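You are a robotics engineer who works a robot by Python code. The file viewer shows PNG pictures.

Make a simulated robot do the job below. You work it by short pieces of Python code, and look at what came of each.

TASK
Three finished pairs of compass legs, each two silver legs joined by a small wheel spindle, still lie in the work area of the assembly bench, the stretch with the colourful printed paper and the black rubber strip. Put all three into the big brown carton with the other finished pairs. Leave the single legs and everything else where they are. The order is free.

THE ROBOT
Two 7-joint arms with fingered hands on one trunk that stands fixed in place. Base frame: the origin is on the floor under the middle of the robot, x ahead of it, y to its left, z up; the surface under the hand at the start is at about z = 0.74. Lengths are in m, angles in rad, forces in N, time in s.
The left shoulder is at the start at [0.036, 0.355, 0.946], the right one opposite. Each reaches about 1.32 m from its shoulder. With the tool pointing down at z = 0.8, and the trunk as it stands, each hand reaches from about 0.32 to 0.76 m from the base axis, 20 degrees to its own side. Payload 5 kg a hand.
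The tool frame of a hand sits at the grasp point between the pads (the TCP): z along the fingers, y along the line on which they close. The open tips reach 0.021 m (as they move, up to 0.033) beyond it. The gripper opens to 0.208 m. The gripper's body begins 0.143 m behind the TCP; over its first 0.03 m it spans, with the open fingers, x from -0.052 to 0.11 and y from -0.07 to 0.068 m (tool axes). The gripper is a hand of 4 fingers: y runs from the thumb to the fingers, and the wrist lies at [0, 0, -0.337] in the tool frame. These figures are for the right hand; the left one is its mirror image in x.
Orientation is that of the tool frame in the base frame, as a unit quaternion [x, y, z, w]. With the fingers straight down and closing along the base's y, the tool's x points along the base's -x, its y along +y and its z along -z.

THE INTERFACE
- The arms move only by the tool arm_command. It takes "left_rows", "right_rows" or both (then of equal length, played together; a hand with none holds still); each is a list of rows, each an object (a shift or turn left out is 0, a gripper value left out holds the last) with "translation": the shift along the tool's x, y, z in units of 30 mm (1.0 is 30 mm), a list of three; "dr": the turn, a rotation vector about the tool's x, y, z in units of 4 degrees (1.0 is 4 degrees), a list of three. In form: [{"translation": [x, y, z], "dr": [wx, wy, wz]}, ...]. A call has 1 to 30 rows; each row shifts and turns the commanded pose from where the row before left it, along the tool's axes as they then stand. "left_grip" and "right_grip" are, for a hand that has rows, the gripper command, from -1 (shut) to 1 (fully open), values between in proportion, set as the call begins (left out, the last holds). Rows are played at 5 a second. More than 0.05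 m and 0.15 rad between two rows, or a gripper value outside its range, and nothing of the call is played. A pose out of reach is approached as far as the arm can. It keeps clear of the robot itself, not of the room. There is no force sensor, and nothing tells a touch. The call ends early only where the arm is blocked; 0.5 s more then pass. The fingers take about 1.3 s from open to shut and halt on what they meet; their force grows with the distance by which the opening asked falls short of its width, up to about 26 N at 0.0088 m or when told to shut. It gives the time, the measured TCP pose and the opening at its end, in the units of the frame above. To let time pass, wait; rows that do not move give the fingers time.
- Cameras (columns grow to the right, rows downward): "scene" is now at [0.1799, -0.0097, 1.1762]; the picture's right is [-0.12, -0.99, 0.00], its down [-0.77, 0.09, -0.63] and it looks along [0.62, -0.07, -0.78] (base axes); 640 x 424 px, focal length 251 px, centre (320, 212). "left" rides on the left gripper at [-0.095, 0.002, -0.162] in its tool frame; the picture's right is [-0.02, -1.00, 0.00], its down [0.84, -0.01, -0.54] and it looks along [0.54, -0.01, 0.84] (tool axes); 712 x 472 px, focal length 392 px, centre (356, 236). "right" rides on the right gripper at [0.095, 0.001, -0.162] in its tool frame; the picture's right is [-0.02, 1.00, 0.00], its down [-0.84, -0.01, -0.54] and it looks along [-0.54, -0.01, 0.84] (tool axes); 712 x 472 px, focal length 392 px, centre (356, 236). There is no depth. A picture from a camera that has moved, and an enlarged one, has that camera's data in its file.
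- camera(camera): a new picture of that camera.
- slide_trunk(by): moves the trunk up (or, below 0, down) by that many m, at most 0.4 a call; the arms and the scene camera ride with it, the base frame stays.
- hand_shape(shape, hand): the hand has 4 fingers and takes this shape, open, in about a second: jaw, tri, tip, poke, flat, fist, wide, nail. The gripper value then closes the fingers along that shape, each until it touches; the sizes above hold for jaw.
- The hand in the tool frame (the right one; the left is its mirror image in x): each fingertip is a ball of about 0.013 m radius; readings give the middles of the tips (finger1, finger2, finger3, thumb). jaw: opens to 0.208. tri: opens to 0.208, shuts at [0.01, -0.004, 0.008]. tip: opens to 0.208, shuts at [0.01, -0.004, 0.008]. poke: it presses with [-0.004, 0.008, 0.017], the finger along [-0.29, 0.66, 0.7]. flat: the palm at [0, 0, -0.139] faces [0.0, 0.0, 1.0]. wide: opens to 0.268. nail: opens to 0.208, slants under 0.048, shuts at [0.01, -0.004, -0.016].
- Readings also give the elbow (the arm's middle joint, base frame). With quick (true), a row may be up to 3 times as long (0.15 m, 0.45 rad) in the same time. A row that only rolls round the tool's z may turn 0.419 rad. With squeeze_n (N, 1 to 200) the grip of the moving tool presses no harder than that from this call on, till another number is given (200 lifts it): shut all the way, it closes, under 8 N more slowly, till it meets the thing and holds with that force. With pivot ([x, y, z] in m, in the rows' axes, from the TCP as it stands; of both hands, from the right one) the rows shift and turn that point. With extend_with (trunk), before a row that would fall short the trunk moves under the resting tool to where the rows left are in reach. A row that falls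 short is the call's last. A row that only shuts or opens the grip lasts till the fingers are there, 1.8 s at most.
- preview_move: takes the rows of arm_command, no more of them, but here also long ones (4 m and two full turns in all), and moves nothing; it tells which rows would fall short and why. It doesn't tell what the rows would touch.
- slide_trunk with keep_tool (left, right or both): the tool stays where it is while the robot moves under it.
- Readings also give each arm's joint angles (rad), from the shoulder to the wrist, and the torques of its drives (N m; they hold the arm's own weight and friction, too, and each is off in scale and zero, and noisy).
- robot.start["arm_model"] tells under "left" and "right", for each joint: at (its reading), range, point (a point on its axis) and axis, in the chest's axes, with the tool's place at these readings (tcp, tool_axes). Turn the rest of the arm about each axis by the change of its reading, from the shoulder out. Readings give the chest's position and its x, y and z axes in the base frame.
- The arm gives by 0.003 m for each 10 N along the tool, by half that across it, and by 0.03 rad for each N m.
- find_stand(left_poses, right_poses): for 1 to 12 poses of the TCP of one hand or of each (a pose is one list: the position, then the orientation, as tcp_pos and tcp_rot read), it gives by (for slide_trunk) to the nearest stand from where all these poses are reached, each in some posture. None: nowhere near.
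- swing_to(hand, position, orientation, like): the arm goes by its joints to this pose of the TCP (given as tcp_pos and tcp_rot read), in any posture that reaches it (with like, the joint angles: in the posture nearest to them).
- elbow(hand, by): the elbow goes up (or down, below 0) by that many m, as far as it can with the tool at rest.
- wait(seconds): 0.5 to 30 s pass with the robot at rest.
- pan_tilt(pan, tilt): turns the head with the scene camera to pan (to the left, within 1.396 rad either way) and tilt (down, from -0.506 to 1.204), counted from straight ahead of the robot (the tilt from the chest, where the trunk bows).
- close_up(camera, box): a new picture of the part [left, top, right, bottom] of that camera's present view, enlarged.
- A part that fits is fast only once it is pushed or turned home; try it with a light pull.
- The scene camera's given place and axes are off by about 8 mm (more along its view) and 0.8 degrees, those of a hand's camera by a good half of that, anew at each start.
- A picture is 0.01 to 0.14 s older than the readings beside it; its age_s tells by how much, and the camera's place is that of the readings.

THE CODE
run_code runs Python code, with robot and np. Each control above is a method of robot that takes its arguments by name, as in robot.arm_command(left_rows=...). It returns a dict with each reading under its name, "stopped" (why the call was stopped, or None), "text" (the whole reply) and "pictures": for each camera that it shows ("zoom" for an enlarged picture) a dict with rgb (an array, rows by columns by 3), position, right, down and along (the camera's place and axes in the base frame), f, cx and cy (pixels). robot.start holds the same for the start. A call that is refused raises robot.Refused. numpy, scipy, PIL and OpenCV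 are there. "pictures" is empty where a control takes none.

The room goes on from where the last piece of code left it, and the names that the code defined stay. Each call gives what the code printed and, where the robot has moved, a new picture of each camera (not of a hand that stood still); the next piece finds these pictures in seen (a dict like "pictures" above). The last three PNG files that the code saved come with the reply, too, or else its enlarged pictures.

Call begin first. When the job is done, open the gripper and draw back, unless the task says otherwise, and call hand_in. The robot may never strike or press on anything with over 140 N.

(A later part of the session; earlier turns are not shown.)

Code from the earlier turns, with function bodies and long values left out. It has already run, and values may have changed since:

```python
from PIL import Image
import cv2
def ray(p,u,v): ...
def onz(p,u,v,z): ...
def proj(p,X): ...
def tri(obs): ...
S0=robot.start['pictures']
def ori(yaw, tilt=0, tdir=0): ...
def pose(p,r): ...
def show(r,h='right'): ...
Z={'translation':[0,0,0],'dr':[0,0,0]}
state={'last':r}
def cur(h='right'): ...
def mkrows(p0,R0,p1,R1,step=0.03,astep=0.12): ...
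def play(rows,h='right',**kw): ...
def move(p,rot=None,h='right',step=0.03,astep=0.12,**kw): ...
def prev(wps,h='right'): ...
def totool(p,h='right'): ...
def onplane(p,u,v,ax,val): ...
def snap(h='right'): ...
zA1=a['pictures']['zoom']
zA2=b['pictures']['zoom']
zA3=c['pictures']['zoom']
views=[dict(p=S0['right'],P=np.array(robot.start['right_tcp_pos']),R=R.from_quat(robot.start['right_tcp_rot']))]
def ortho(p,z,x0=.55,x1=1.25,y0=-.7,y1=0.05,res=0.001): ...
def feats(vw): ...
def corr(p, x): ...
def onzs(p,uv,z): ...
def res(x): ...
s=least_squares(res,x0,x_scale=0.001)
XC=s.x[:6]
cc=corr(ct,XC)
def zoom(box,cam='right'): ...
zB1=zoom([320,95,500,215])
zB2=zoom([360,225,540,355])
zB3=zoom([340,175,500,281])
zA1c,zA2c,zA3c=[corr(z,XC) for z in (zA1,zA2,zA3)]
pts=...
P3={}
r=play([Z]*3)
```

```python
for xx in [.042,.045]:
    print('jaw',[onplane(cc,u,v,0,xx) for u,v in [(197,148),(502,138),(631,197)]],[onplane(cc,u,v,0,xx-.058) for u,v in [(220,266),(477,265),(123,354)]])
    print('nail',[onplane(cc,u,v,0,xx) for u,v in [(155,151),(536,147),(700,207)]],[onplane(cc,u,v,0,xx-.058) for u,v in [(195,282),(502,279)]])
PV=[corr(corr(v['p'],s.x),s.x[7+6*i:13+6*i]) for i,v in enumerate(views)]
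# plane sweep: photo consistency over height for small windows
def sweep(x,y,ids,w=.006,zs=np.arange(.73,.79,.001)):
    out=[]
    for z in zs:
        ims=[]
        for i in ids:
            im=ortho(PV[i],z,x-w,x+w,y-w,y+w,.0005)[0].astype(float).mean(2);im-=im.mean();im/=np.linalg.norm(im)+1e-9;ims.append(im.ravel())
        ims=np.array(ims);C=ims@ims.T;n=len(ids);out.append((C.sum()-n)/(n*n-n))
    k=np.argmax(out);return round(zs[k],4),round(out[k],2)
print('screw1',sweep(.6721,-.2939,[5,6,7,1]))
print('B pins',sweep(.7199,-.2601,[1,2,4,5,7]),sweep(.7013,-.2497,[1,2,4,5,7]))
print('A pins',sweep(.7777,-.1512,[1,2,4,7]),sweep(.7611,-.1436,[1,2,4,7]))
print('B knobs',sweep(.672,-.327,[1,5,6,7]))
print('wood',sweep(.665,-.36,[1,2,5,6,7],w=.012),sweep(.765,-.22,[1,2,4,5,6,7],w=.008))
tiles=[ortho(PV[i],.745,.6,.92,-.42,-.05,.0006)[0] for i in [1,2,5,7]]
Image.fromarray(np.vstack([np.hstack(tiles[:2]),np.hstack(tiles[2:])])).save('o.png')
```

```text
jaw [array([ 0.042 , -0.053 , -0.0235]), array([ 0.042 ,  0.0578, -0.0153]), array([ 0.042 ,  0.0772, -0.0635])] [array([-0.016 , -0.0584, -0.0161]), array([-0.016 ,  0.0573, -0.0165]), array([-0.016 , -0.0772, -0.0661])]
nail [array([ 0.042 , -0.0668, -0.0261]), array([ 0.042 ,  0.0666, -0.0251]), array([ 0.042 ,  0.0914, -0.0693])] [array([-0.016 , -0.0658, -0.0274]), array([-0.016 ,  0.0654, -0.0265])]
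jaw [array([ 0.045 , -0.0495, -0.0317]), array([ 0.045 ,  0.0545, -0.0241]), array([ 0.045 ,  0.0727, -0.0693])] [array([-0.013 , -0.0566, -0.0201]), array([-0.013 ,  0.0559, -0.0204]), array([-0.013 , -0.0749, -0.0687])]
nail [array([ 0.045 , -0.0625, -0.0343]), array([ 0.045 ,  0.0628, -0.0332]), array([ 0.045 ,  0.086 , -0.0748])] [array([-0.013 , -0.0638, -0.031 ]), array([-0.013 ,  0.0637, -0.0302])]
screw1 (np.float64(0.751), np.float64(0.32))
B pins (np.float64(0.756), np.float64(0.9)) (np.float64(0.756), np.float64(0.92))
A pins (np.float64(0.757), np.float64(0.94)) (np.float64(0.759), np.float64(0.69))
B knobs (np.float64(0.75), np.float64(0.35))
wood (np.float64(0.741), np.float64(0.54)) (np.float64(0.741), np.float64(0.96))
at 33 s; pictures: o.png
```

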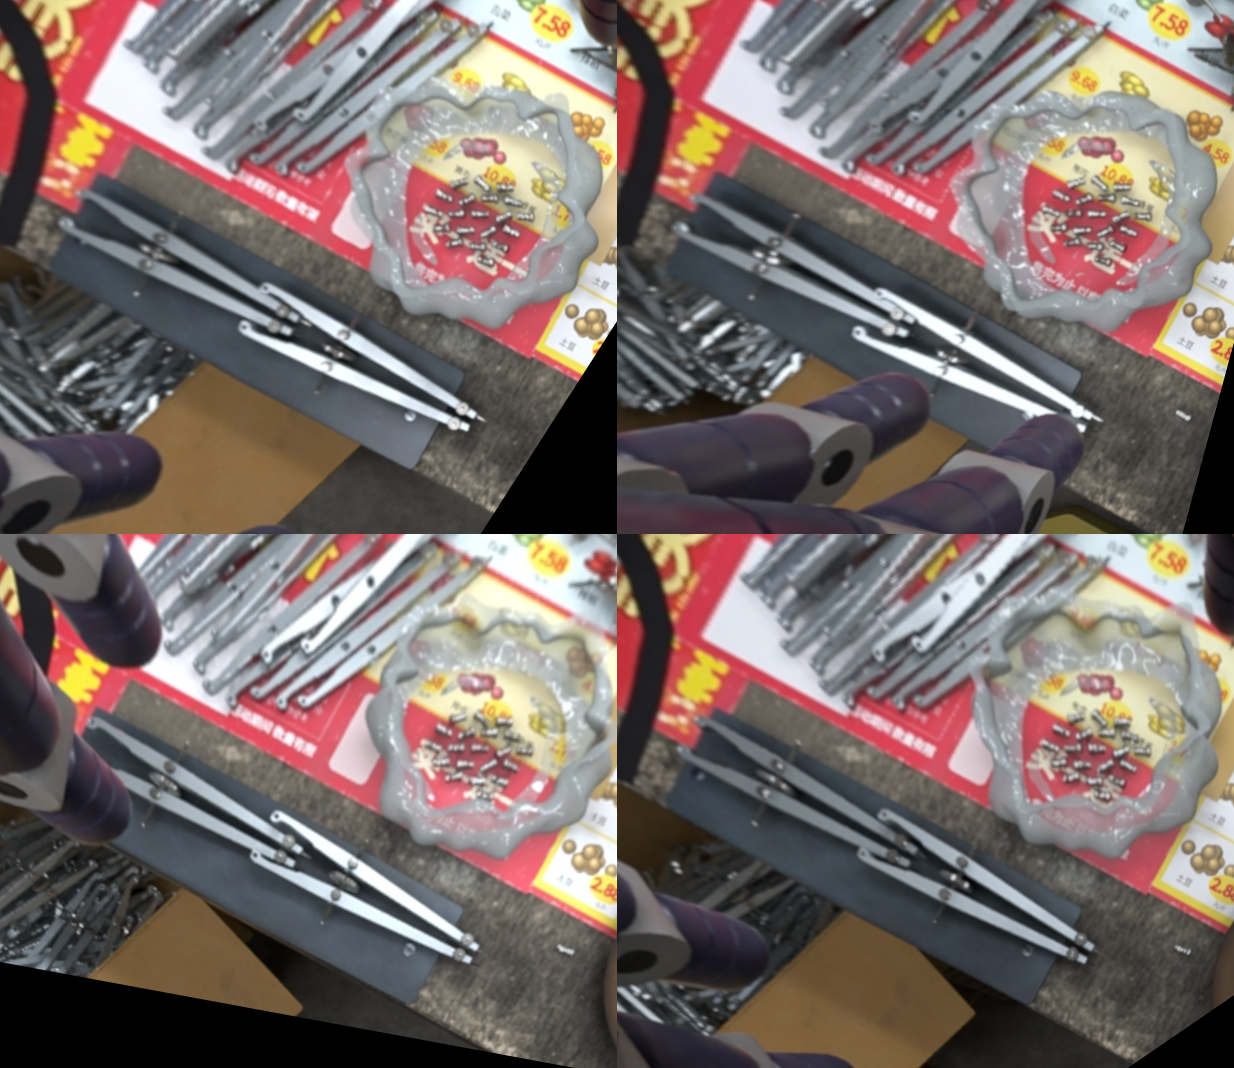

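```python
prev([([.68,.47,.97],ori(175))],h='left')
L=[robot.camera(camera='left')['pictures']['left']]
r=move([.73,.30,.965],ori(125),h='left');r=play([Z]*2,h='left');L.append(robot.camera(camera='left')['pictures']['left'])
r=move([.66,.47,.97],ori(175),h='left');r=play([Z]*2,h='left');L.append(robot.camera(camera='left')['pictures']['left']);show(r,'left')
Image.fromarray(L[1]['rgb']).save('l1.png')
```

```text
6 every row is in reach
left fingertips at the last pose, as now bent (base frame): [[0.564, 0.51, 0.961], [0.559, 0.452, 0.961], [0.792, 0.432, 0.961], [0.797, 0.49, 0.961]]
t 37.5 stopped None pos [0.6606, 0.4678, 0.9694] rot [-0.677, 0.736, -0.002, 0.0] open 0.2079
 tips [[-0.0289, 0.1175, 0.0075], [0.0288, 0.1166, 0.0085], [0.0297, -0.1167, 0.0075], [-0.0285, -0.1176, 0.0072]] 
 q [2.354, 0.909, -1.855, 1.62, -1.119, 1.841, 0.627] elbow [0.2991, 0.7363, 1.1653]
at 38 s; pictures: scene, left, l1.png
```

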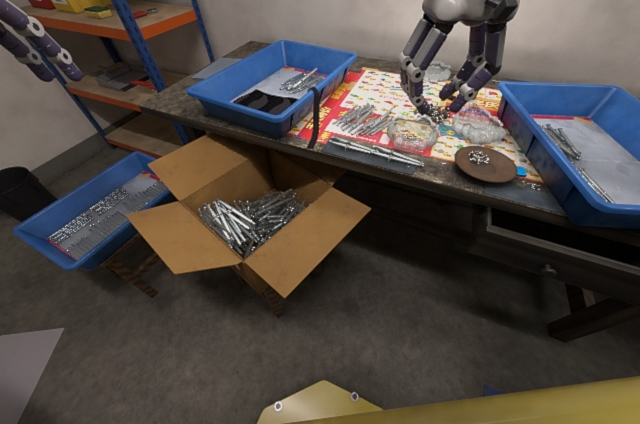

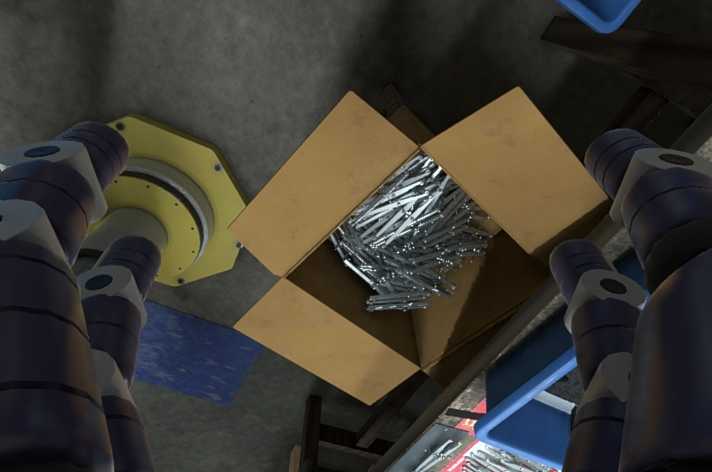

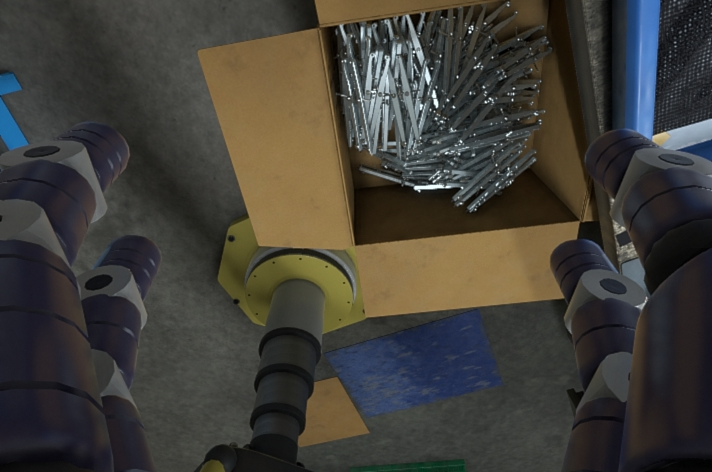

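```python
print('near',tri([(L[0],384,250),(L[1],355,246),(L[2],283,277)]))
print('left',tri([(L[0],198,141),(L[1],320,28),(L[2],420,148)]))
print('right',tri([(L[1],581,222),(L[2],420,369)]))
print('tray corner',tri([(L[0],490,90),(L[2],476,432),(S0['scene'],275,117)]))
print('floor corner',onz(L[1],528,170,.38),onz(L[2],411,310,.38))
from scipy.ndimage import uniform_filter,gaussian_filter
zs=np.arange(.34,.60,.005);sc=[]
for z in zs:
    ims=[ortho(p,z,.5,.95,-.12,.38,.002)[0].astype(float).mean(2) for p in L]
    ims=[gaussian_filter(i,1.2) for i in ims]
    ims=[i-uniform_filter(i,11) for i in ims]
    cs=0
    for i,j in [(0,1),(1,2),(0,2)]:
        cs=cs+uniform_filter(ims[i]*ims[j],21)/np.sqrt(np.maximum(uniform_filter(ims[i]**2,21)*uniform_filter(ims[j]**2,21),0)+100)
    sc.append(cs/3)
sc=np.array(sc);H=zs[sc.argmax(0)];Q=sc.max(0)
ys=np.arange(.38,-.12,-.002);xs=np.arange(.95,.5,-.002)
print('     ',' '.join('%5.2f'%y for y in ys[30:220:15]))
for i in range(30,215,15):
    print('%.2f '%xs[i],' '.join(('%5.3f'%H[i,j] if Q[i,j]>.35 else '  -  ') for j in range(30,220,15)))
Image.fromarray(np.hstack([ortho(p,.46,.5,.95,-.12,.38,.001)[0] for p in L])).save('o.png')
```

```text
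near (array([0.5151, 0.1512, 0.6024]), [array([0.8, 1.9]), array([ 0.6, -0.7]), array([ 0.8, -1. ])])
left (array([0.7451, 0.3664, 0.6056]), [array([1.2, 1.9]), array([ 0.8, -0.9]), array([ 1. , -0.8])])
right (array([ 0.754 , -0.1108,  0.6001]), [array([-0.1,  0.7]), array([ 0.3, -0.4])])
tray corner (array([0.795 , 0.0381, 0.8227]), [array([ 4.7, -0.9]), array([-1.1, -2.2]), array([-0.8, -0.7])])
floor corner [ 0.7491 -0.1139  0.38  ] [ 0.7614 -0.1564  0.38  ]
       0.32  0.29  0.26  0.23  0.20  0.17  0.14  0.11  0.08  0.05  0.02 -0.01 -0.04
0.89    -     -     -     -     -     -     -     -     -     -     -     -     -  
0.86    -     -     -     -     -     -     -     -     -     -     -     -     -  
0.83    -   0.475   -     -     -     -     -     -     -     -     -     -   0.555
0.80    -     -     -   0.500   -     -     -     -   0.535 0.565   -     -     -  
0.77    -     -     -     -     -     -     -     -   0.565   -     -     -     -  
0.74    -   0.560 0.560   -     -     -     -   0.575   -   0.540 0.535   -     -  
0.71    -     -     -   0.355   -     -     -     -   0.560 0.545 0.540   -   0.525
0.68    -     -   0.350   -   0.555   -     -     -     -   0.560 0.550 0.540 0.595
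0.65    -     -     -     -   0.555   -     -     -   0.505 0.565 0.550 0.595 0.595
0.62    -     -     -     -     -     -     -     -   0.545 0.515 0.595 0.595   -  
0.59    -     -     -     -     -     -     -   0.595 0.490 0.470 0.595 0.400   -  
0.56    -     -     -     -     -     -   0.595 0.595 0.415 0.390   -     -     -  
0.53    -     -     -     -     -     -     -   0.595 0.590   -     -     -     -
at 38 s; pictures: o.png
```

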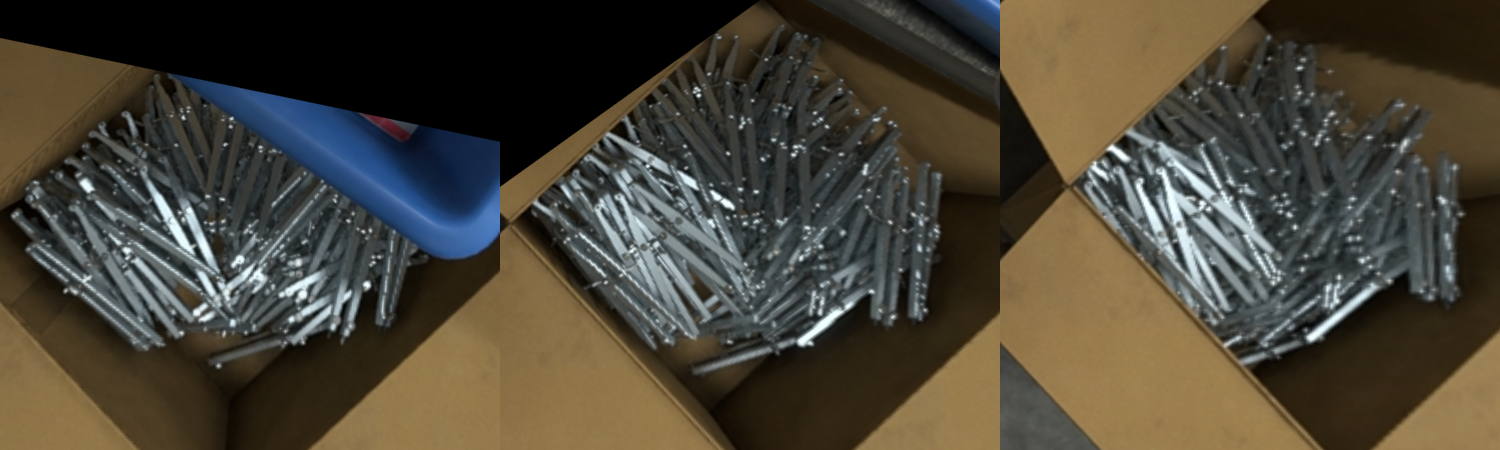

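```python
Image.fromarray(np.hstack([ortho(p,.55,.5,.95,-.12,.38,.001)[0] for p in L])).save('o.png')
# positions of A from the adjusted heights
kA=(onz(zB2,248,93,.752)+onz(zB2,289,75,.752))/2;hA=(onz(zB2,413,453,.759)+onz(zB2,480,432,.759))/2;sA=(onz(zB2,352,329,.7565)+onz(zB2,417,308,.7565))/2
print(kA,sA,hA)
dA=(hA-kA)[:2];dA/=np.linalg.norm(dA);yawA=np.degrees(np.arctan2(dA[1],dA[0]))+90;print(yawA)
gA=sA[:2]-.006*dA
r=robot.hand_shape(shape='nail',hand='right');state['last']=r
r=move([*gA,.87],ori(yawA),right_grip=-0.6)
r=move([*gA,.79],ori(yawA),step=.02);r=play([Z]*2);show(r)
z1=zoom([230,70,470,330])
```

```text
[ 0.728  -0.2229  0.752 ] [ 0.7661 -0.1527  0.7565] [ 0.7896 -0.1089  0.759 ]
151.60589567710477
t 42.9 stopped None pos [0.7621, -0.159, 0.79] rot [-0.51, 0.86, 0.003, 0.005] open 0.0412
 tips [[0.0286, 0.0331, -0.0157], [-0.0289, 0.0331, -0.0159], [-0.0293, -0.0342, -0.0156], [0.0291, -0.033, -0.0145]] 
 q [1.913, 0.457, -1.623, 1.491, -1.325, 1.649, 1.539] elbow [0.4885, -0.5478, 1.073]
at 43 s; pictures: scene, right, o.png
```

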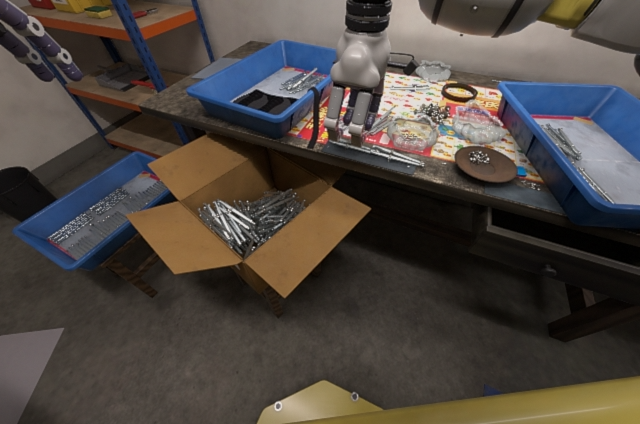

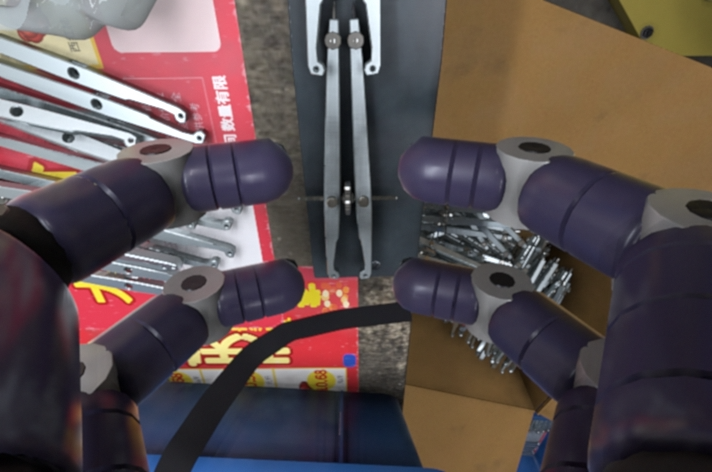

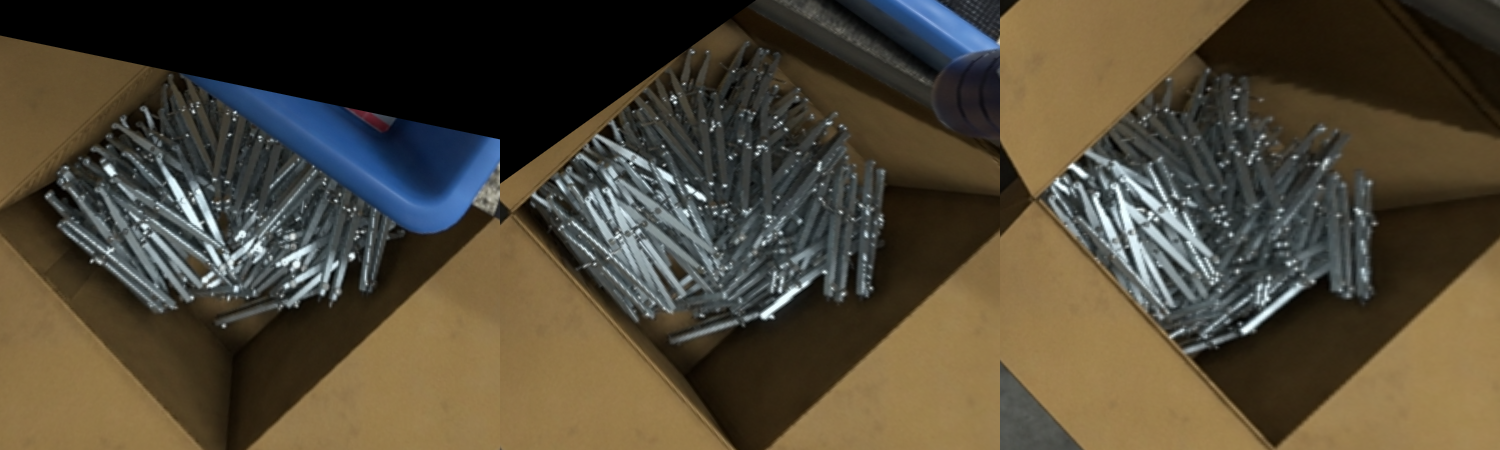

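```python
def pic(): return corr(robot.camera(camera='right')['pictures']['right'],XC)
def intool(X):
    P,Rr=cur();return Rr.inv().apply(np.array(X)-P)
p=corr(seen['right'],XC)
print(intool(onz(p,348,202,.7565)),intool(onz(p,344,40,.752)),intool(onz(p,351,276,.759)))
def tq(n=4):
    o=[]
    for i in range(n):
        r=play([Z]);o.append(r['right_joint torques'])
    return np.mean(o,0)
def dz(d,h='right',**kw):
    P,Rr=cur(h);return play([{'translation':[float(v) for v in Rr.inv().apply([0,0,d])/.03],'dr':[0,0,0]}],h,**kw)
r=move([*gA,.76],ori(yawA),step=.01)
for d_ in [-.005,-.004,-.003,-.002]:
    r=dz(d_);t=tq(3);print(cur()[0],t,np.array(state['last']['right_fingertips'])[:,2])
z1=zoom([230,110,470,330])
a=robot.close_up(camera='scene',box=[310,110,400,170])
```

```text
[-0.008   0.0009  0.0336] [0.0716 0.0005 0.0372] [-0.0581  0.0018  0.0317]
[ 0.7618 -0.157   0.7547] [60.8467 -0.8333 29.3033 -9.98   -0.0567 -0.2633 -0.1333] [-0.0157 -0.0159 -0.0156 -0.0145]
[ 0.7617 -0.157   0.752 ] [60.5333 -0.2433 28.33   -9.6467  0.1367 -0.17   -0.29  ] [-0.0157 -0.0159 -0.0156 -0.0145]
[ 0.7623 -0.1584  0.7481] [ 61.1067   0.      28.97   -10.05     0.05    -0.2067  -0.3733] [-0.0157 -0.0159 -0.0156 -0.0145]
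[ 0.7622 -0.1577  0.7467] [62.0533 -0.72   28.1133 -9.59    0.0533 -0.13   -0.19  ] [-0.0157 -0.0159 -0.0156 -0.0145]
at 50 s; pictures: scene, right, 113_zoom.png, 114_zoom.png
```

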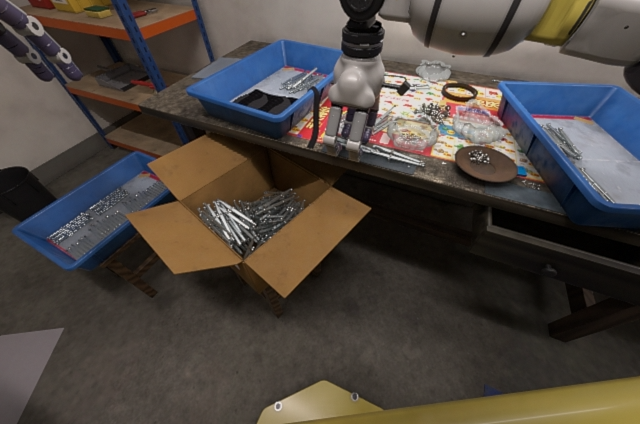

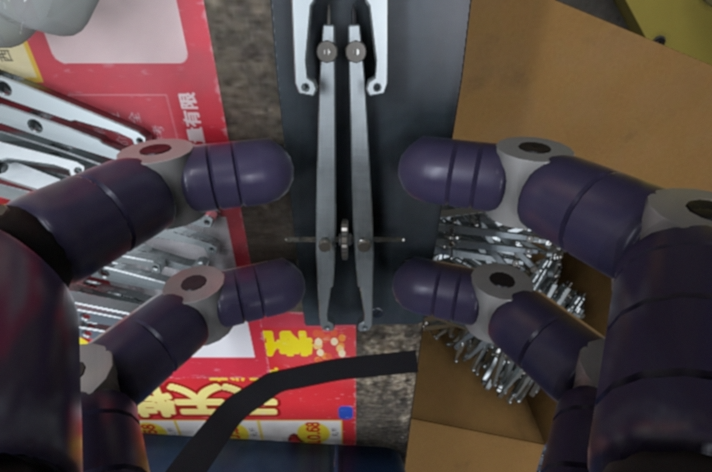

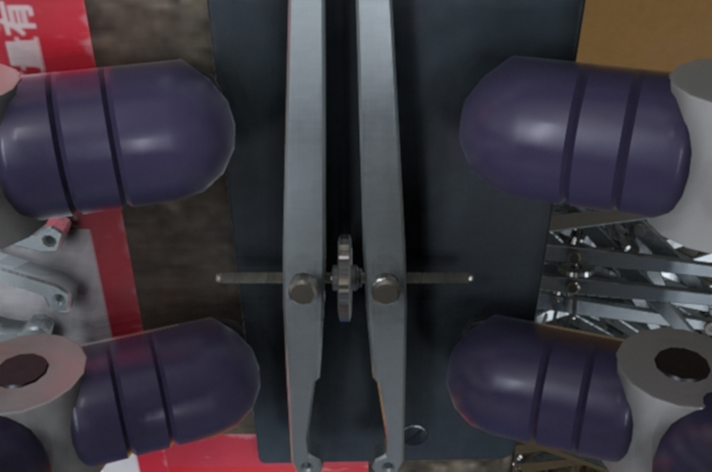

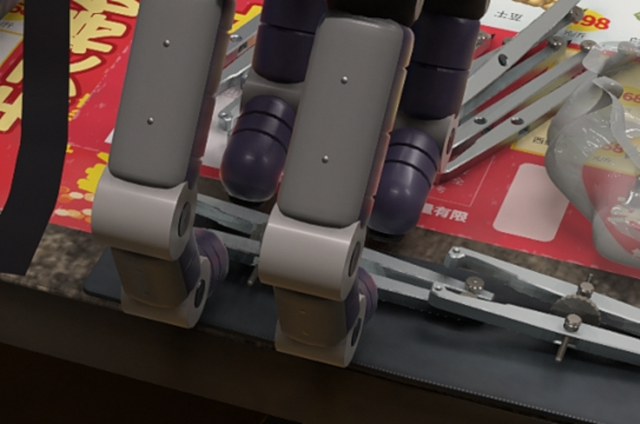

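```python
def touchdown(step=.0015,n=5,thr=2.5):
    t0=tq(4)
    for i in range(n):
        r=dz(-step);t=tq(3);print(cur()[0],t-t0,np.array(state['last']['right_fingertips'])[:,2])
        if t[0]-t0[0]<-thr: print('touch');return True
    return False
touchdown()
z1=zoom([230,110,470,330])
```

```text
[ 0.762  -0.1572  0.7452] [ 0.7867  1.3917 -0.5292 -0.5008  0.055   0.0975  0.0375] [-0.0157 -0.0159 -0.0156 -0.0145]
[ 0.7627 -0.1568  0.7436] [ 0.7233  1.0817  0.1975 -0.4742  0.055   0.0408  0.1042] [-0.0157 -0.0159 -0.0156 -0.0145]
[ 0.7611 -0.1576  0.7424] [ 0.74    0.6583 -0.2092 -0.0775  0.0117  0.0475  0.1242] [-0.0157 -0.0159 -0.0156 -0.0145]
[ 0.7641 -0.1573  0.7397] [-0.1     0.5983 -0.7325 -0.0175  0.075   0.0375  0.0775] [-0.0157 -0.0159 -0.0168 -0.0145]
[ 0.7643 -0.1573  0.7398] [-2.6467  0.345  -2.3758  0.2692  0.165  -0.0525  0.2075] [-0.0164 -0.0159 -0.0153 -0.0145]
touch
at 58 s; pictures: scene, right, 140_zoom.png
```

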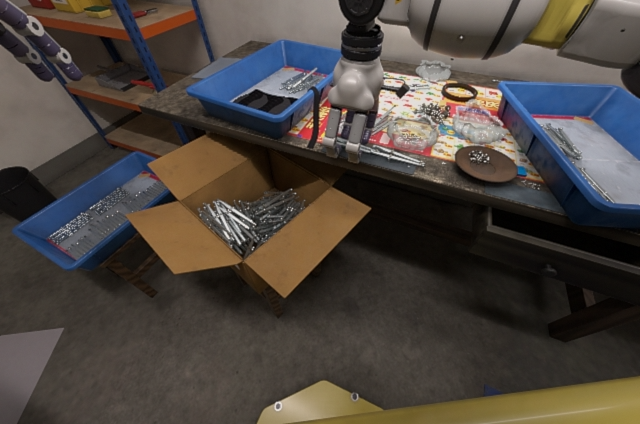

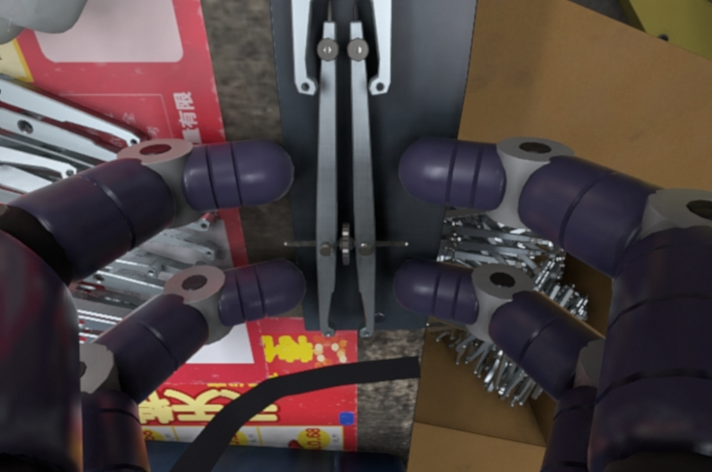

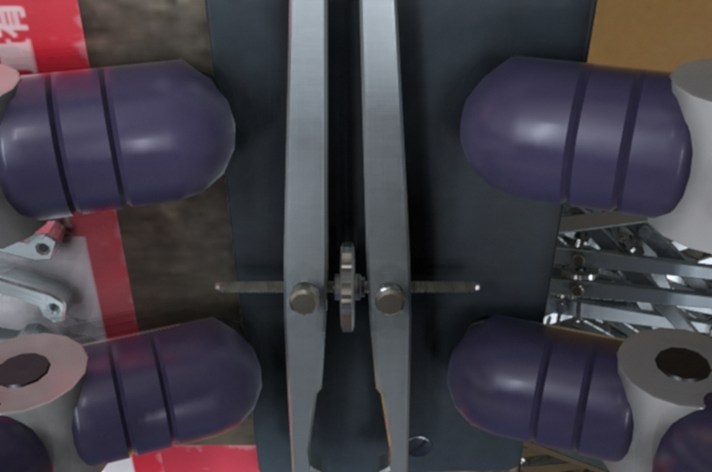

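```python
r=dz(.0025);r=play([Z]);print(cur()[0])
r=play([Z],right_grip=-1,squeeze_n=7);r=play([Z]*3);show(r)
z1=zoom([230,110,470,330])
a=robot.close_up(camera='scene',box=[310,110,400,170])
```

```text
[ 0.7634 -0.1555  0.7411]
t 62.1 stopped None pos [0.7633, -0.1555, 0.7412] rot [-0.514, 0.858, -0.001, -0.002] open 0.0211
 tips [[0.0291, 0.0175, -0.0174], [-0.0287, 0.0241, -0.0162], [-0.029, -0.0247, -0.0159], [0.0291, -0.0232, -0.0156]] 
 q [1.887, 0.45, -1.677, 1.506, -1.346, 1.595, 1.539] elbow [0.4958, -0.5439, 1.0614]
at 62 s; pictures: scene, right, 146_zoom.png, 147_zoom.png
```

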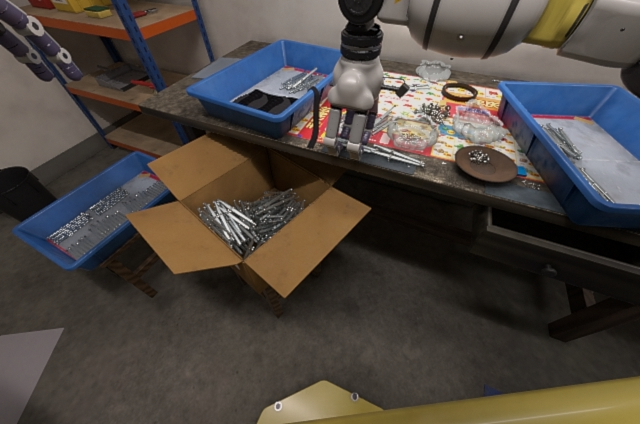

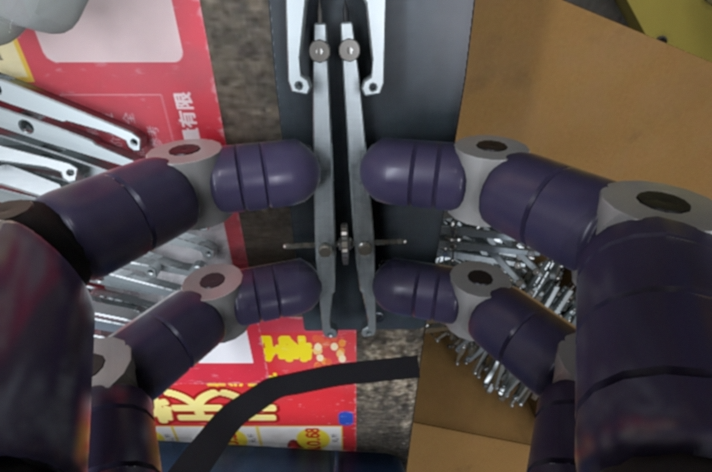

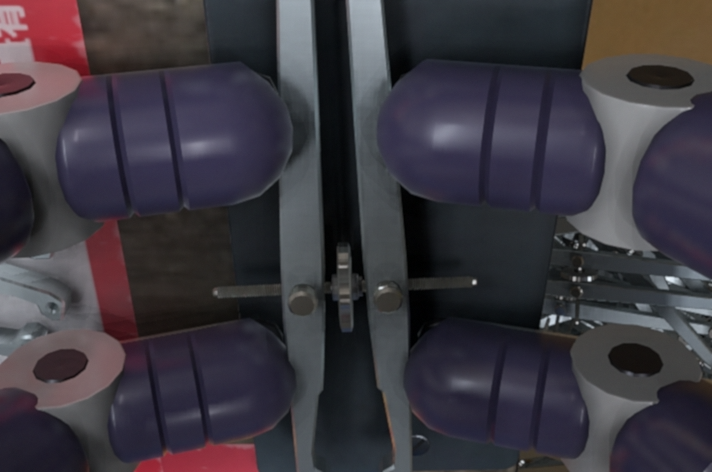

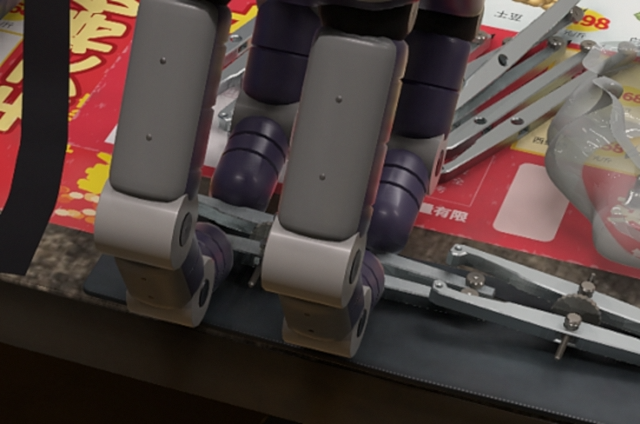

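```python
r=move(cur()[0]+[0,0,.025],step=.005);r=play([Z]*2);show(r)
z1=zoom([200,0,500,350])
a=robot.close_up(camera='scene',box=[310,105,430,185])
```

```text
t 63.9 stopped None pos [0.7628, -0.158, 0.7659] rot [-0.514, 0.858, 0.0, -0.001] open 0.0207
 tips [[0.0296, 0.018, -0.0161], [-0.0287, 0.0241, -0.0162], [-0.029, -0.0247, -0.0159], [0.0292, -0.0221, -0.0168]] 
 q [1.908, 0.45, -1.662, 1.494, -1.328, 1.621, 1.531] elbow [0.4929, -0.5433, 1.0694]
at 64 s; pictures: scene, right, 151_zoom.png, 152_zoom.png
```

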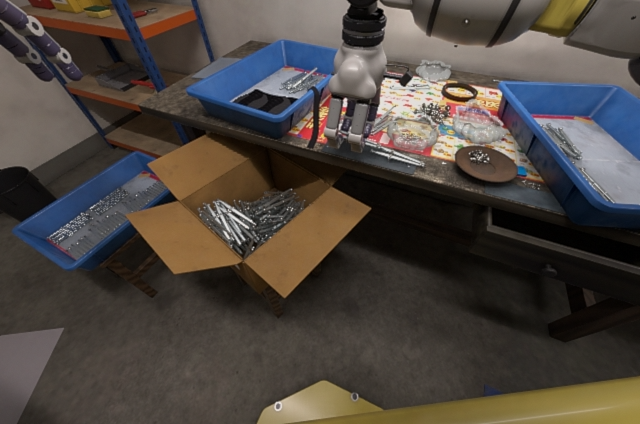

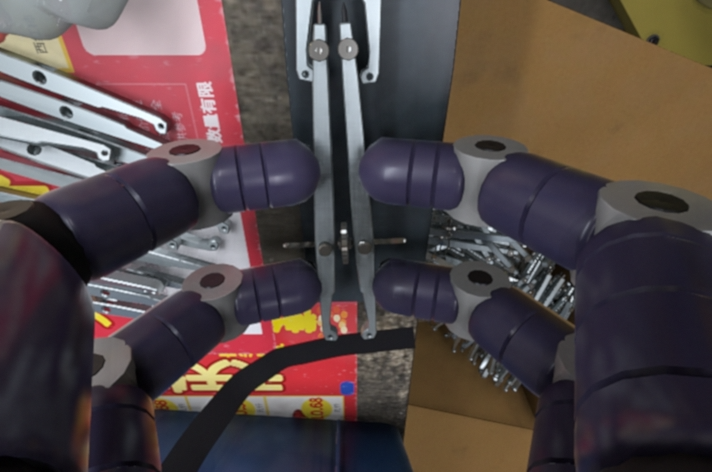

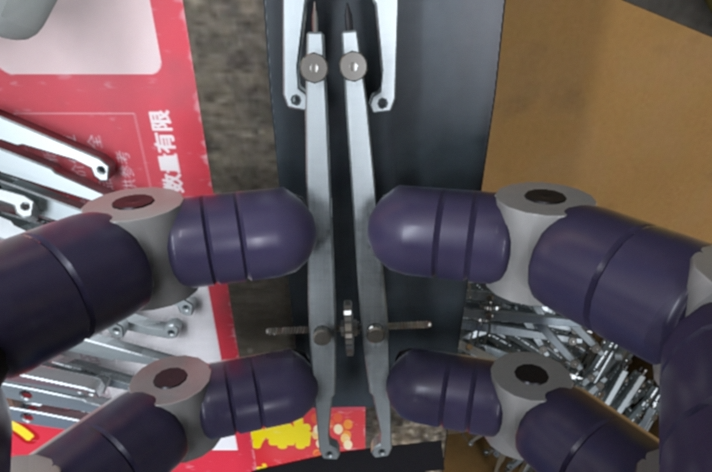

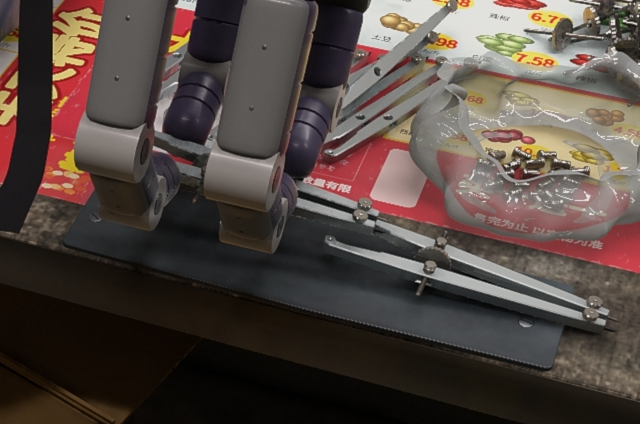

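```python
o=ori(yawA)
prev([([.755,-.16,.80],o),([.66,-.09,.80],o),([.65,.05,.76],o),([.66,.12,.70],o),([.70,.15,.66],o),([.70,.15,.57],o)])
r=move([.755,-.16,.795],o,step=.012)
r=move([.66,-.09,.795],o,step=.015)
HV=[]
for P in [[.645,-.01,.77],[.655,.05,.74],[.67,.11,.71]]:
    r=move(P,o,step=.015);r=play([Z]*2);HV.append(pic());print(cur()[0],r['right_opening'],r['stopped'])
show(r)
lc=robot.camera(camera='left')['pictures']['left'];Image.fromarray(lc['rgb']).save('l.png')
```

```text
12 every row is in reach
right fingertips at the last pose, as now bent (base frame): [[0.672, 0.134, 0.586], [0.695, 0.188, 0.586], [0.738, 0.164, 0.586], [0.707, 0.115, 0.587]]
[ 0.6445 -0.0091  0.7713] 0.0195 None
[0.6535 0.049  0.739 ] 0.0193 None
[0.6698 0.1106 0.7104] 0.0195 None
t 73.1 stopped None pos [0.6698, 0.1106, 0.7104] rot [-0.511, 0.86, 0.002, -0.001] open 0.0195
 tips [[0.0296, 0.018, -0.0161], [-0.0289, 0.0241, -0.0162], [-0.029, -0.0247, -0.0159], [0.0293, -0.0217, -0.0161]] 
 q [1.855, 0.045, -1.653, 1.412, -1.337, 1.536, 1.85] elbow [0.5348, -0.342, 1.0545]
at 73 s; pictures: scene, right, l.png
```

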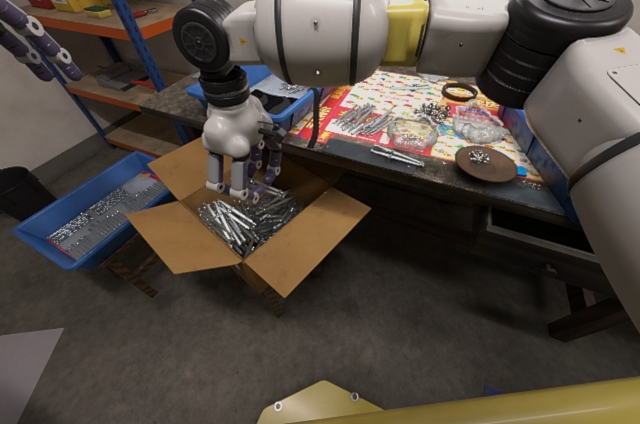

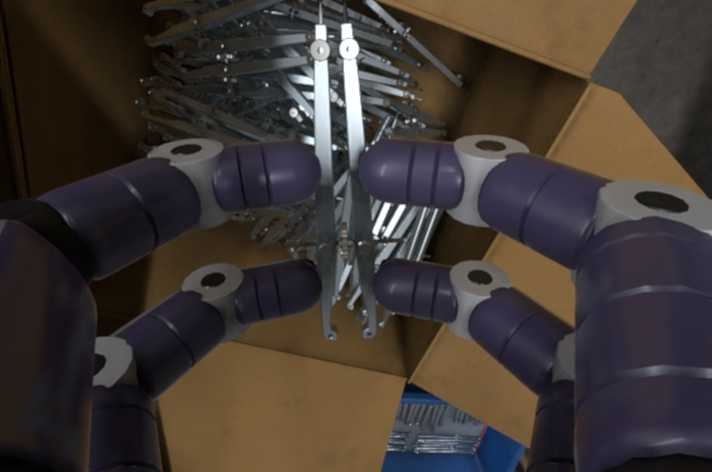

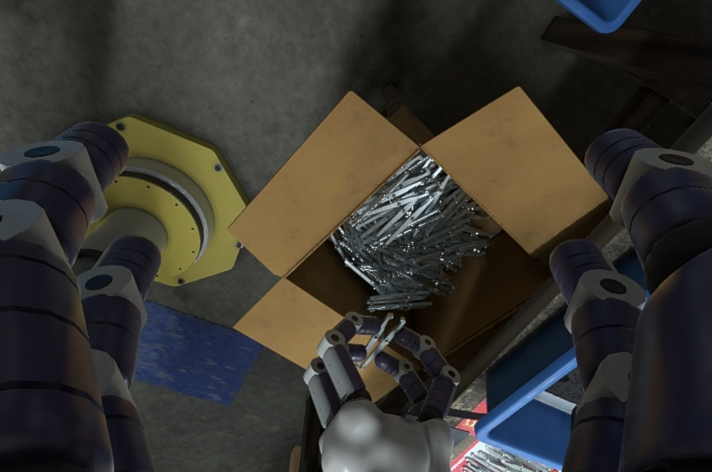

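```python
def hmask(u,v):
    ok=(u>2)&(u<710)&(v>2)&(v<470)
    fing=((v>132)&(v<215)&(u>140)&(u<540))|((v>150)&((u<215)|(u>465)))|((v>255)&(v<330))|((u>305)&(u<380)&(v<345))|((v>235)&(v<255)&(u>280)&(u<410))
    return ok&~fing
def heightmap(PS,mask,zs=np.arange(.44,.61,.003),win=15):
    sc=[]
    for z in zs:
        O=[ortho(p,z,.55,.90,-.05,.35,.0015) for p in PS]
        ms=[mask(o[1],o[2]).astype(float) for o in O]
        ims=[gaussian_filter(o[0].astype(float).mean(2),.8) for o in O];ims=[i-uniform_filter(i,9) for i in ims]
        cs=0;w=0
        for i in range(len(PS)):
            for j in range(i+1,len(PS)):
                m=ms[i]*ms[j];mw=uniform_filter(m,win)
                c=uniform_filter(ims[i]*ims[j]*m,win)/np.sqrt(np.maximum(uniform_filter(ims[i]**2*m,win)*uniform_filter(ims[j]**2*m,win),0)+30)
                cs=cs+c*(mw>.6);w=w+(mw>.6)
        sc.append(cs/np.maximum(w,1))
    sc=np.array(sc);H=zs[sc.argmax(0)];Q=sc.max(0)
    xs=np.arange(.9,.55,-.0015);ys=np.arange(.35,-.05,-.0015)
    print('     ',' '.join('%5.2f'%y for y in ys[20:250:13]))
    for i in range(20,215,13):
        print('%.2f '%xs[i],' '.join(('%5.3f'%np.median(H[i-4:i+5,j-4:j+5][Q[i-4:i+5,j-4:j+5]>.62]) if (Q[i-4:i+5,j-4:j+5]>.62).sum()>15 else '  -  ') for j in range(20,250,13)))
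heightmap(HV,hmask)
Image.fromarray(np.hstack([ortho(p,.54,.5,.95,-.12,.38,.001)[0] for p in HV])).save('o.png')
```

```text
0.32  0.30  0.28  0.26  0.24  0.22  0.20  0.18  0.16  0.14  0.12  0.11  0.09  0.07  0.05  0.03  0.01 -0.01
0.87  0.554 0.563 0.572 0.581 0.590 0.602 0.608   -     -     -     -     -     -     -     -     -     -     -  
0.85  0.563 0.572 0.581 0.590 0.599   -     -     -     -     -     -     -     -     -     -     -     -     -  
0.83  0.572 0.581 0.590 0.599   -     -     -     -     -     -     -     -     -     -     -     -     -     -  
0.81  0.581 0.593 0.599   -     -     -     -     -     -     -     -     -     -     -     -     -     -     -  
0.79  0.593 0.599   -     -     -     -     -     -     -     -     -     -     -     -     -     -     -     -  
0.77  0.599   -     -     -     -     -     -     -     -     -     -     -     -     -     -     -   0.503   -  
0.75  0.566 0.575 0.593   -     -     -     -     -     -     -     -     -     -     -     -     -     -     -  
0.73  0.566 0.575 0.584 0.601   -     -     -     -     -     -     -     -     -     -     -   0.527   -   0.524
0.71  0.563 0.584 0.602   -     -     -     -     -     -     -     -     -     -     -     -   0.530   -   0.527
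0.69  0.608 0.608 0.605   -     -     -     -     -     -     -     -     -     -     -     -     -     -     -  
0.68  0.605 0.608 0.608   -     -     -     -     -     -     -     -     -     -     -     -     -     -     -  
0.66    -     -     -     -     -   0.509 0.530 0.536   -     -     -     -     -     -     -     -     -     -  
0.64    -     -     -     -     -   0.518 0.527 0.548   -     -     -     -     -     -     -     -     -     -  
0.62    -     -     -     -   0.508 0.527 0.539   -     -     -   0.440   -     -     -     -     -     -     -  
0.60    -     -     -     -     -     -     -     -     -     -     -     -     -     -     -     -     -     -
at 73 s; pictures: o.png
```

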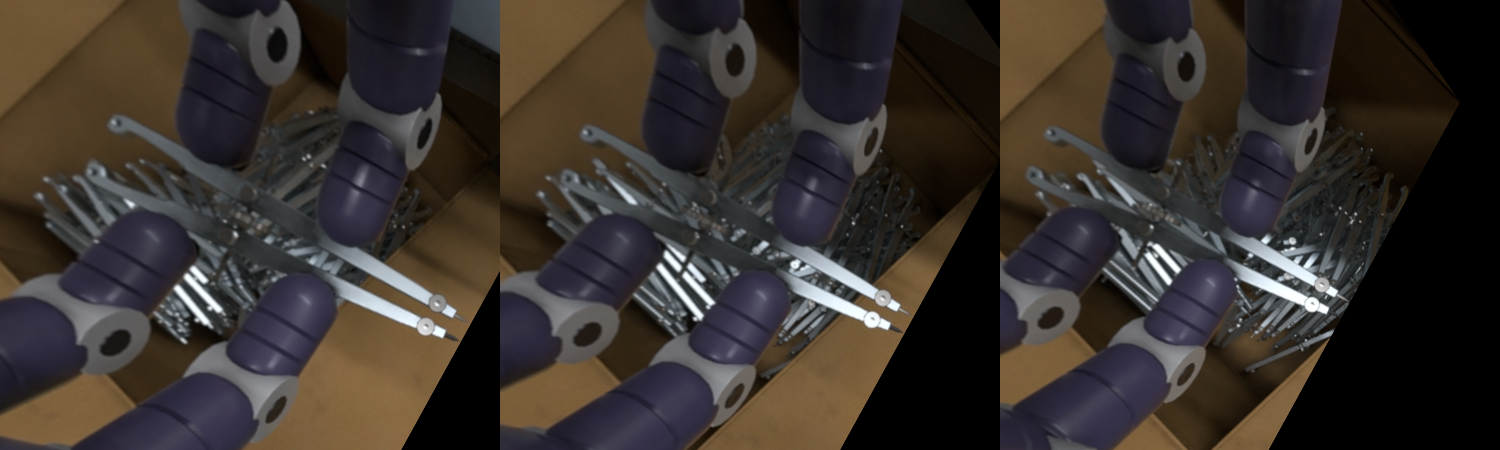

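```python
r=move([.69,.14,.66],o,step=.012)
r=move([.712,.152,.605],o,step=.01);r=play([Z]*2);show(r)
HV.append(pic())
a=robot.close_up(camera='scene',box=[170,130,340,270])
b=robot.close_up(camera='left',box=[270,140,570,400])
```

```text
t 77.0 stopped None pos [0.7119, 0.1504, 0.6041] rot [-0.512, 0.859, 0.002, 0.001] open 0.0195
 tips [[0.0296, 0.018, -0.0161], [-0.0289, 0.0241, -0.0162], [-0.029, -0.0247, -0.0159], [0.0293, -0.0217, -0.0161]] 
 q [1.737, -0.061, -1.724, 1.232, -1.421, 1.45, 1.773] elbow [0.5406, -0.2883, 0.9924]
at 77 s; pictures: scene, right, 172_zoom.png, 173_zoom.png
```

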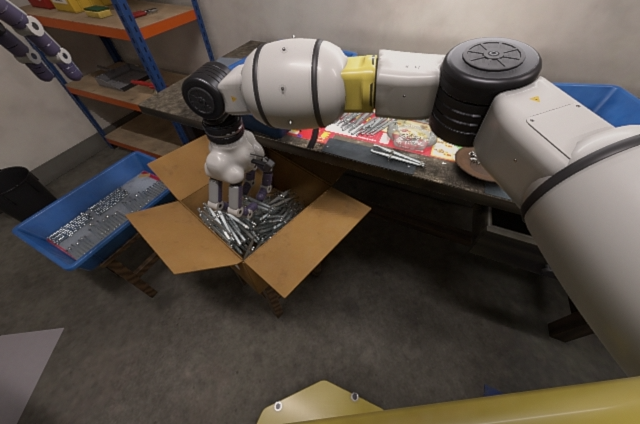

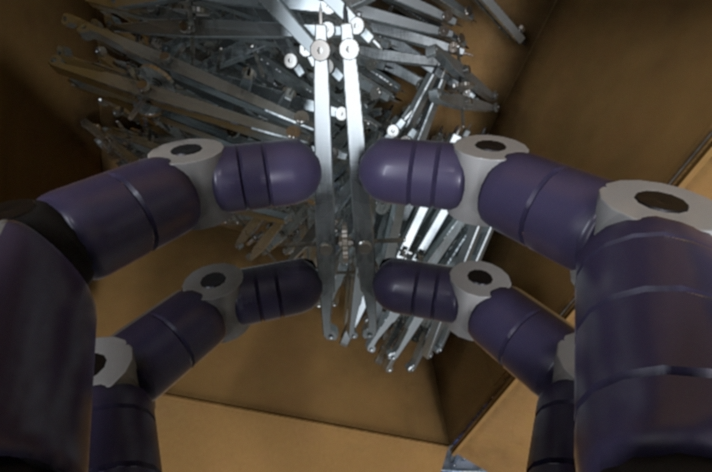

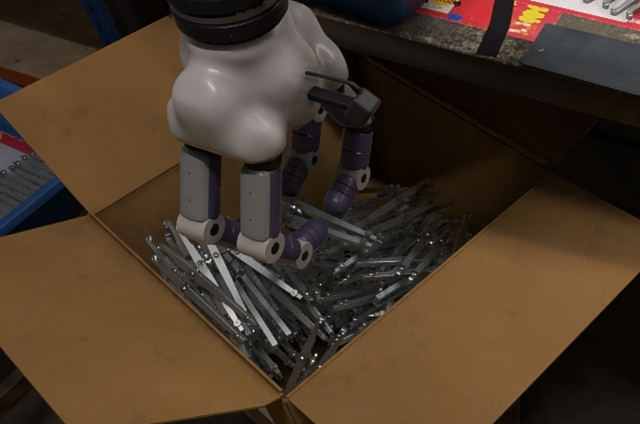

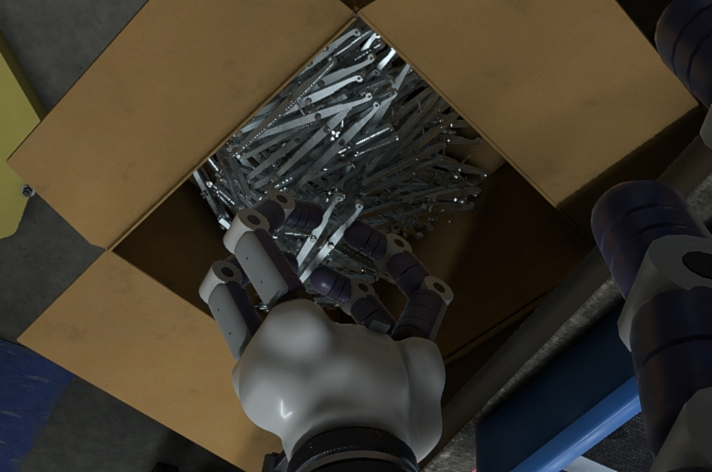

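```python
def patchshift(p0,p1,box):
    x0,y0,x1,y1=box
    T=p0['rgb'][y0:y1,x0:x1];S=p1['rgb'][max(y0-12,0):y1+12,x0-12:x1+12]
    m=cv2.matchTemplate(np.ascontiguousarray(S),np.ascontiguousarray(T),cv2.TM_CCOEFF_NORMED);k=np.unravel_index(m.argmax(),m.shape)
    return k[1]-12,k[0]-min(12,y0),round(float(m.max()),2)
def lower_to_heap(zmin,boxes,step=.004):
    t0=tq(4);p0=pic();f0=np.array(state['last']['right_fingertips'])
    while cur()[0][2]>zmin:
        r=dz(-step);t=tq(2);p1=pic();f=np.array(state['last']['right_fingertips'])
        sh=[patchshift(p0,p1,b) for b in boxes]
        print(cur()[0],(t-t0)[[0,2,4,5]],np.abs(f-f0).max().round(4),state['last']['right_opening'],sh)
        if t[0]-t0[0]<-3 or np.abs(f-f0).max()>.003 or max(max(abs(s_[0]),abs(s_[1])) for s_ in sh)>=2: print('touch');break
        t0=.7*t0+.3*t
lower_to_heap(.535,[(311,38,358,60),(322,236,372,258)])
a=robot.close_up(camera='scene',box=[190,170,320,265])
```

```text
[0.7111 0.1516 0.6019] [0.8225 0.26   0.1075 0.0625] 0.0 0.0198 [(np.int64(0), np.int64(0), 0.99), (np.int64(0), np.int64(0), 0.91)]
[0.7111 0.1511 0.5958] [-0.6193 -1.763   0.0353  0.0438] 0.0017 0.0198 [(np.int64(0), np.int64(0), 0.97), (np.int64(1), np.int64(0), 0.87)]
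[0.7119 0.1517 0.5918] [ 1.0515 -0.3941 -0.0003 -0.0994] 0.0017 0.0198 [(np.int64(0), np.int64(1), 0.97), (np.int64(1), np.int64(0), 0.84)]
[0.7114 0.1495 0.589 ] [-0.2489  0.0791  0.0448 -0.0846] 0.0017 0.0198 [(np.int64(0), np.int64(1), 0.95), (np.int64(1), np.int64(0), 0.83)]
[0.7107 0.1512 0.5855] [-0.6593  0.2304  0.0313 -0.0492] 0.0017 0.0198 [(np.int64(0), np.int64(1), 0.93), (np.int64(0), np.int64(0), 0.79)]
[0.712  0.1507 0.5811] [-0.6315  0.3513  0.0169 -0.0944] 0.0017 0.0198 [(np.int64(0), np.int64(1), 0.9), (np.int64(0), np.int64(0), 0.82)]
[0.7116 0.1518 0.5761] [ 1.113   0.2559 -0.1081  0.0839] 0.0017 0.0198 [(np.int64(0), np.int64(1), 0.89), (np.int64(0), np.int64(0), 0.81)]
[0.7131 0.1507 0.5729] [-0.1659 -0.9809  0.0143  0.1037] 0.0017 0.0198 [(np.int64(-1), np.int64(1), 0.85), (np.int64(0), np.int64(0), 0.84)]
[0.7121 0.1519 0.5684] [-0.4511  0.0334  0.1    -0.0424] 0.0006 0.0197 [(np.int64(-1), np.int64(0), 0.94), (np.int64(0), np.int64(0), 0.88)]
[0.7118 0.153  0.5654] [-0.1458  0.7234  0.095  -0.1697] 0.0007 0.0197 [(np.int64(0), np.int64(1), 0.92), (np.int64(0), np.int64(0), 0.89)]
[0.7111 0.1522 0.5616] [-0.9021 -0.8236 -0.0685  0.0562] 0.0007 0.0197 [(np.int64(0), np.int64(0), 0.94), (np.int64(0), np.int64(0), 0.85)]
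[0.7102 0.1521 0.5565] [-1.5414 -0.7465 -0.3129  0.2994] 0.0007 0.02 [(np.int64(1), np.int64(0), 0.94), (np.int64(1), np.int64(0), 0.88)]
[0.7123 0.1516 0.5529] [ 0.766   0.9224  0.0309 -0.2654] 0.0009 0.0194 [(np.int64(-1), np.int64(0), 0.76), (np.int64(0), np.int64(0), 0.92)]
[0.7115 0.1508 0.5487] [ 0.4162 -0.3143  0.0717 -0.0458] 0.0009 0.02 [(np.int64(-1), np.int64(0), 0.81), (np.int64(0), np.int64(0), 0.91)]
[0.711  0.1509 0.5457] [ 0.8563 -0.315   0.1352 -0.0171] 0.0009 0.02 [(np.int64(-1), np.int64(0), 0.89), (np.int64(0), np.int64(0), 0.91)]
[0.7106 0.151  0.5409] [-0.5256 -0.5155 -0.0604 -0.0919] 0.0009 0.02 [(np.int64(-1), np.int64(0), 0.88), (np.int64(0), np.int64(0), 0.92)]
[0.7117 0.1521 0.5382] [-1.7929 -0.4709 -0.0223  0.1156] 0.0009 0.0201 [(np.int64(0), np.int64(1), 0.85), (np.int64(0), np.int64(0), 0.88)]
[0.7114 0.1523 0.5361] [-3.17   -1.9446 -0.1956  0.0309] 0.0009 0.0197 [(np.int64(0), np.int64(1), 0.79), (np.int64(0), np.int64(0), 0.82)]
touch
at 101 s; pictures: scene, right, 252_zoom.png
```

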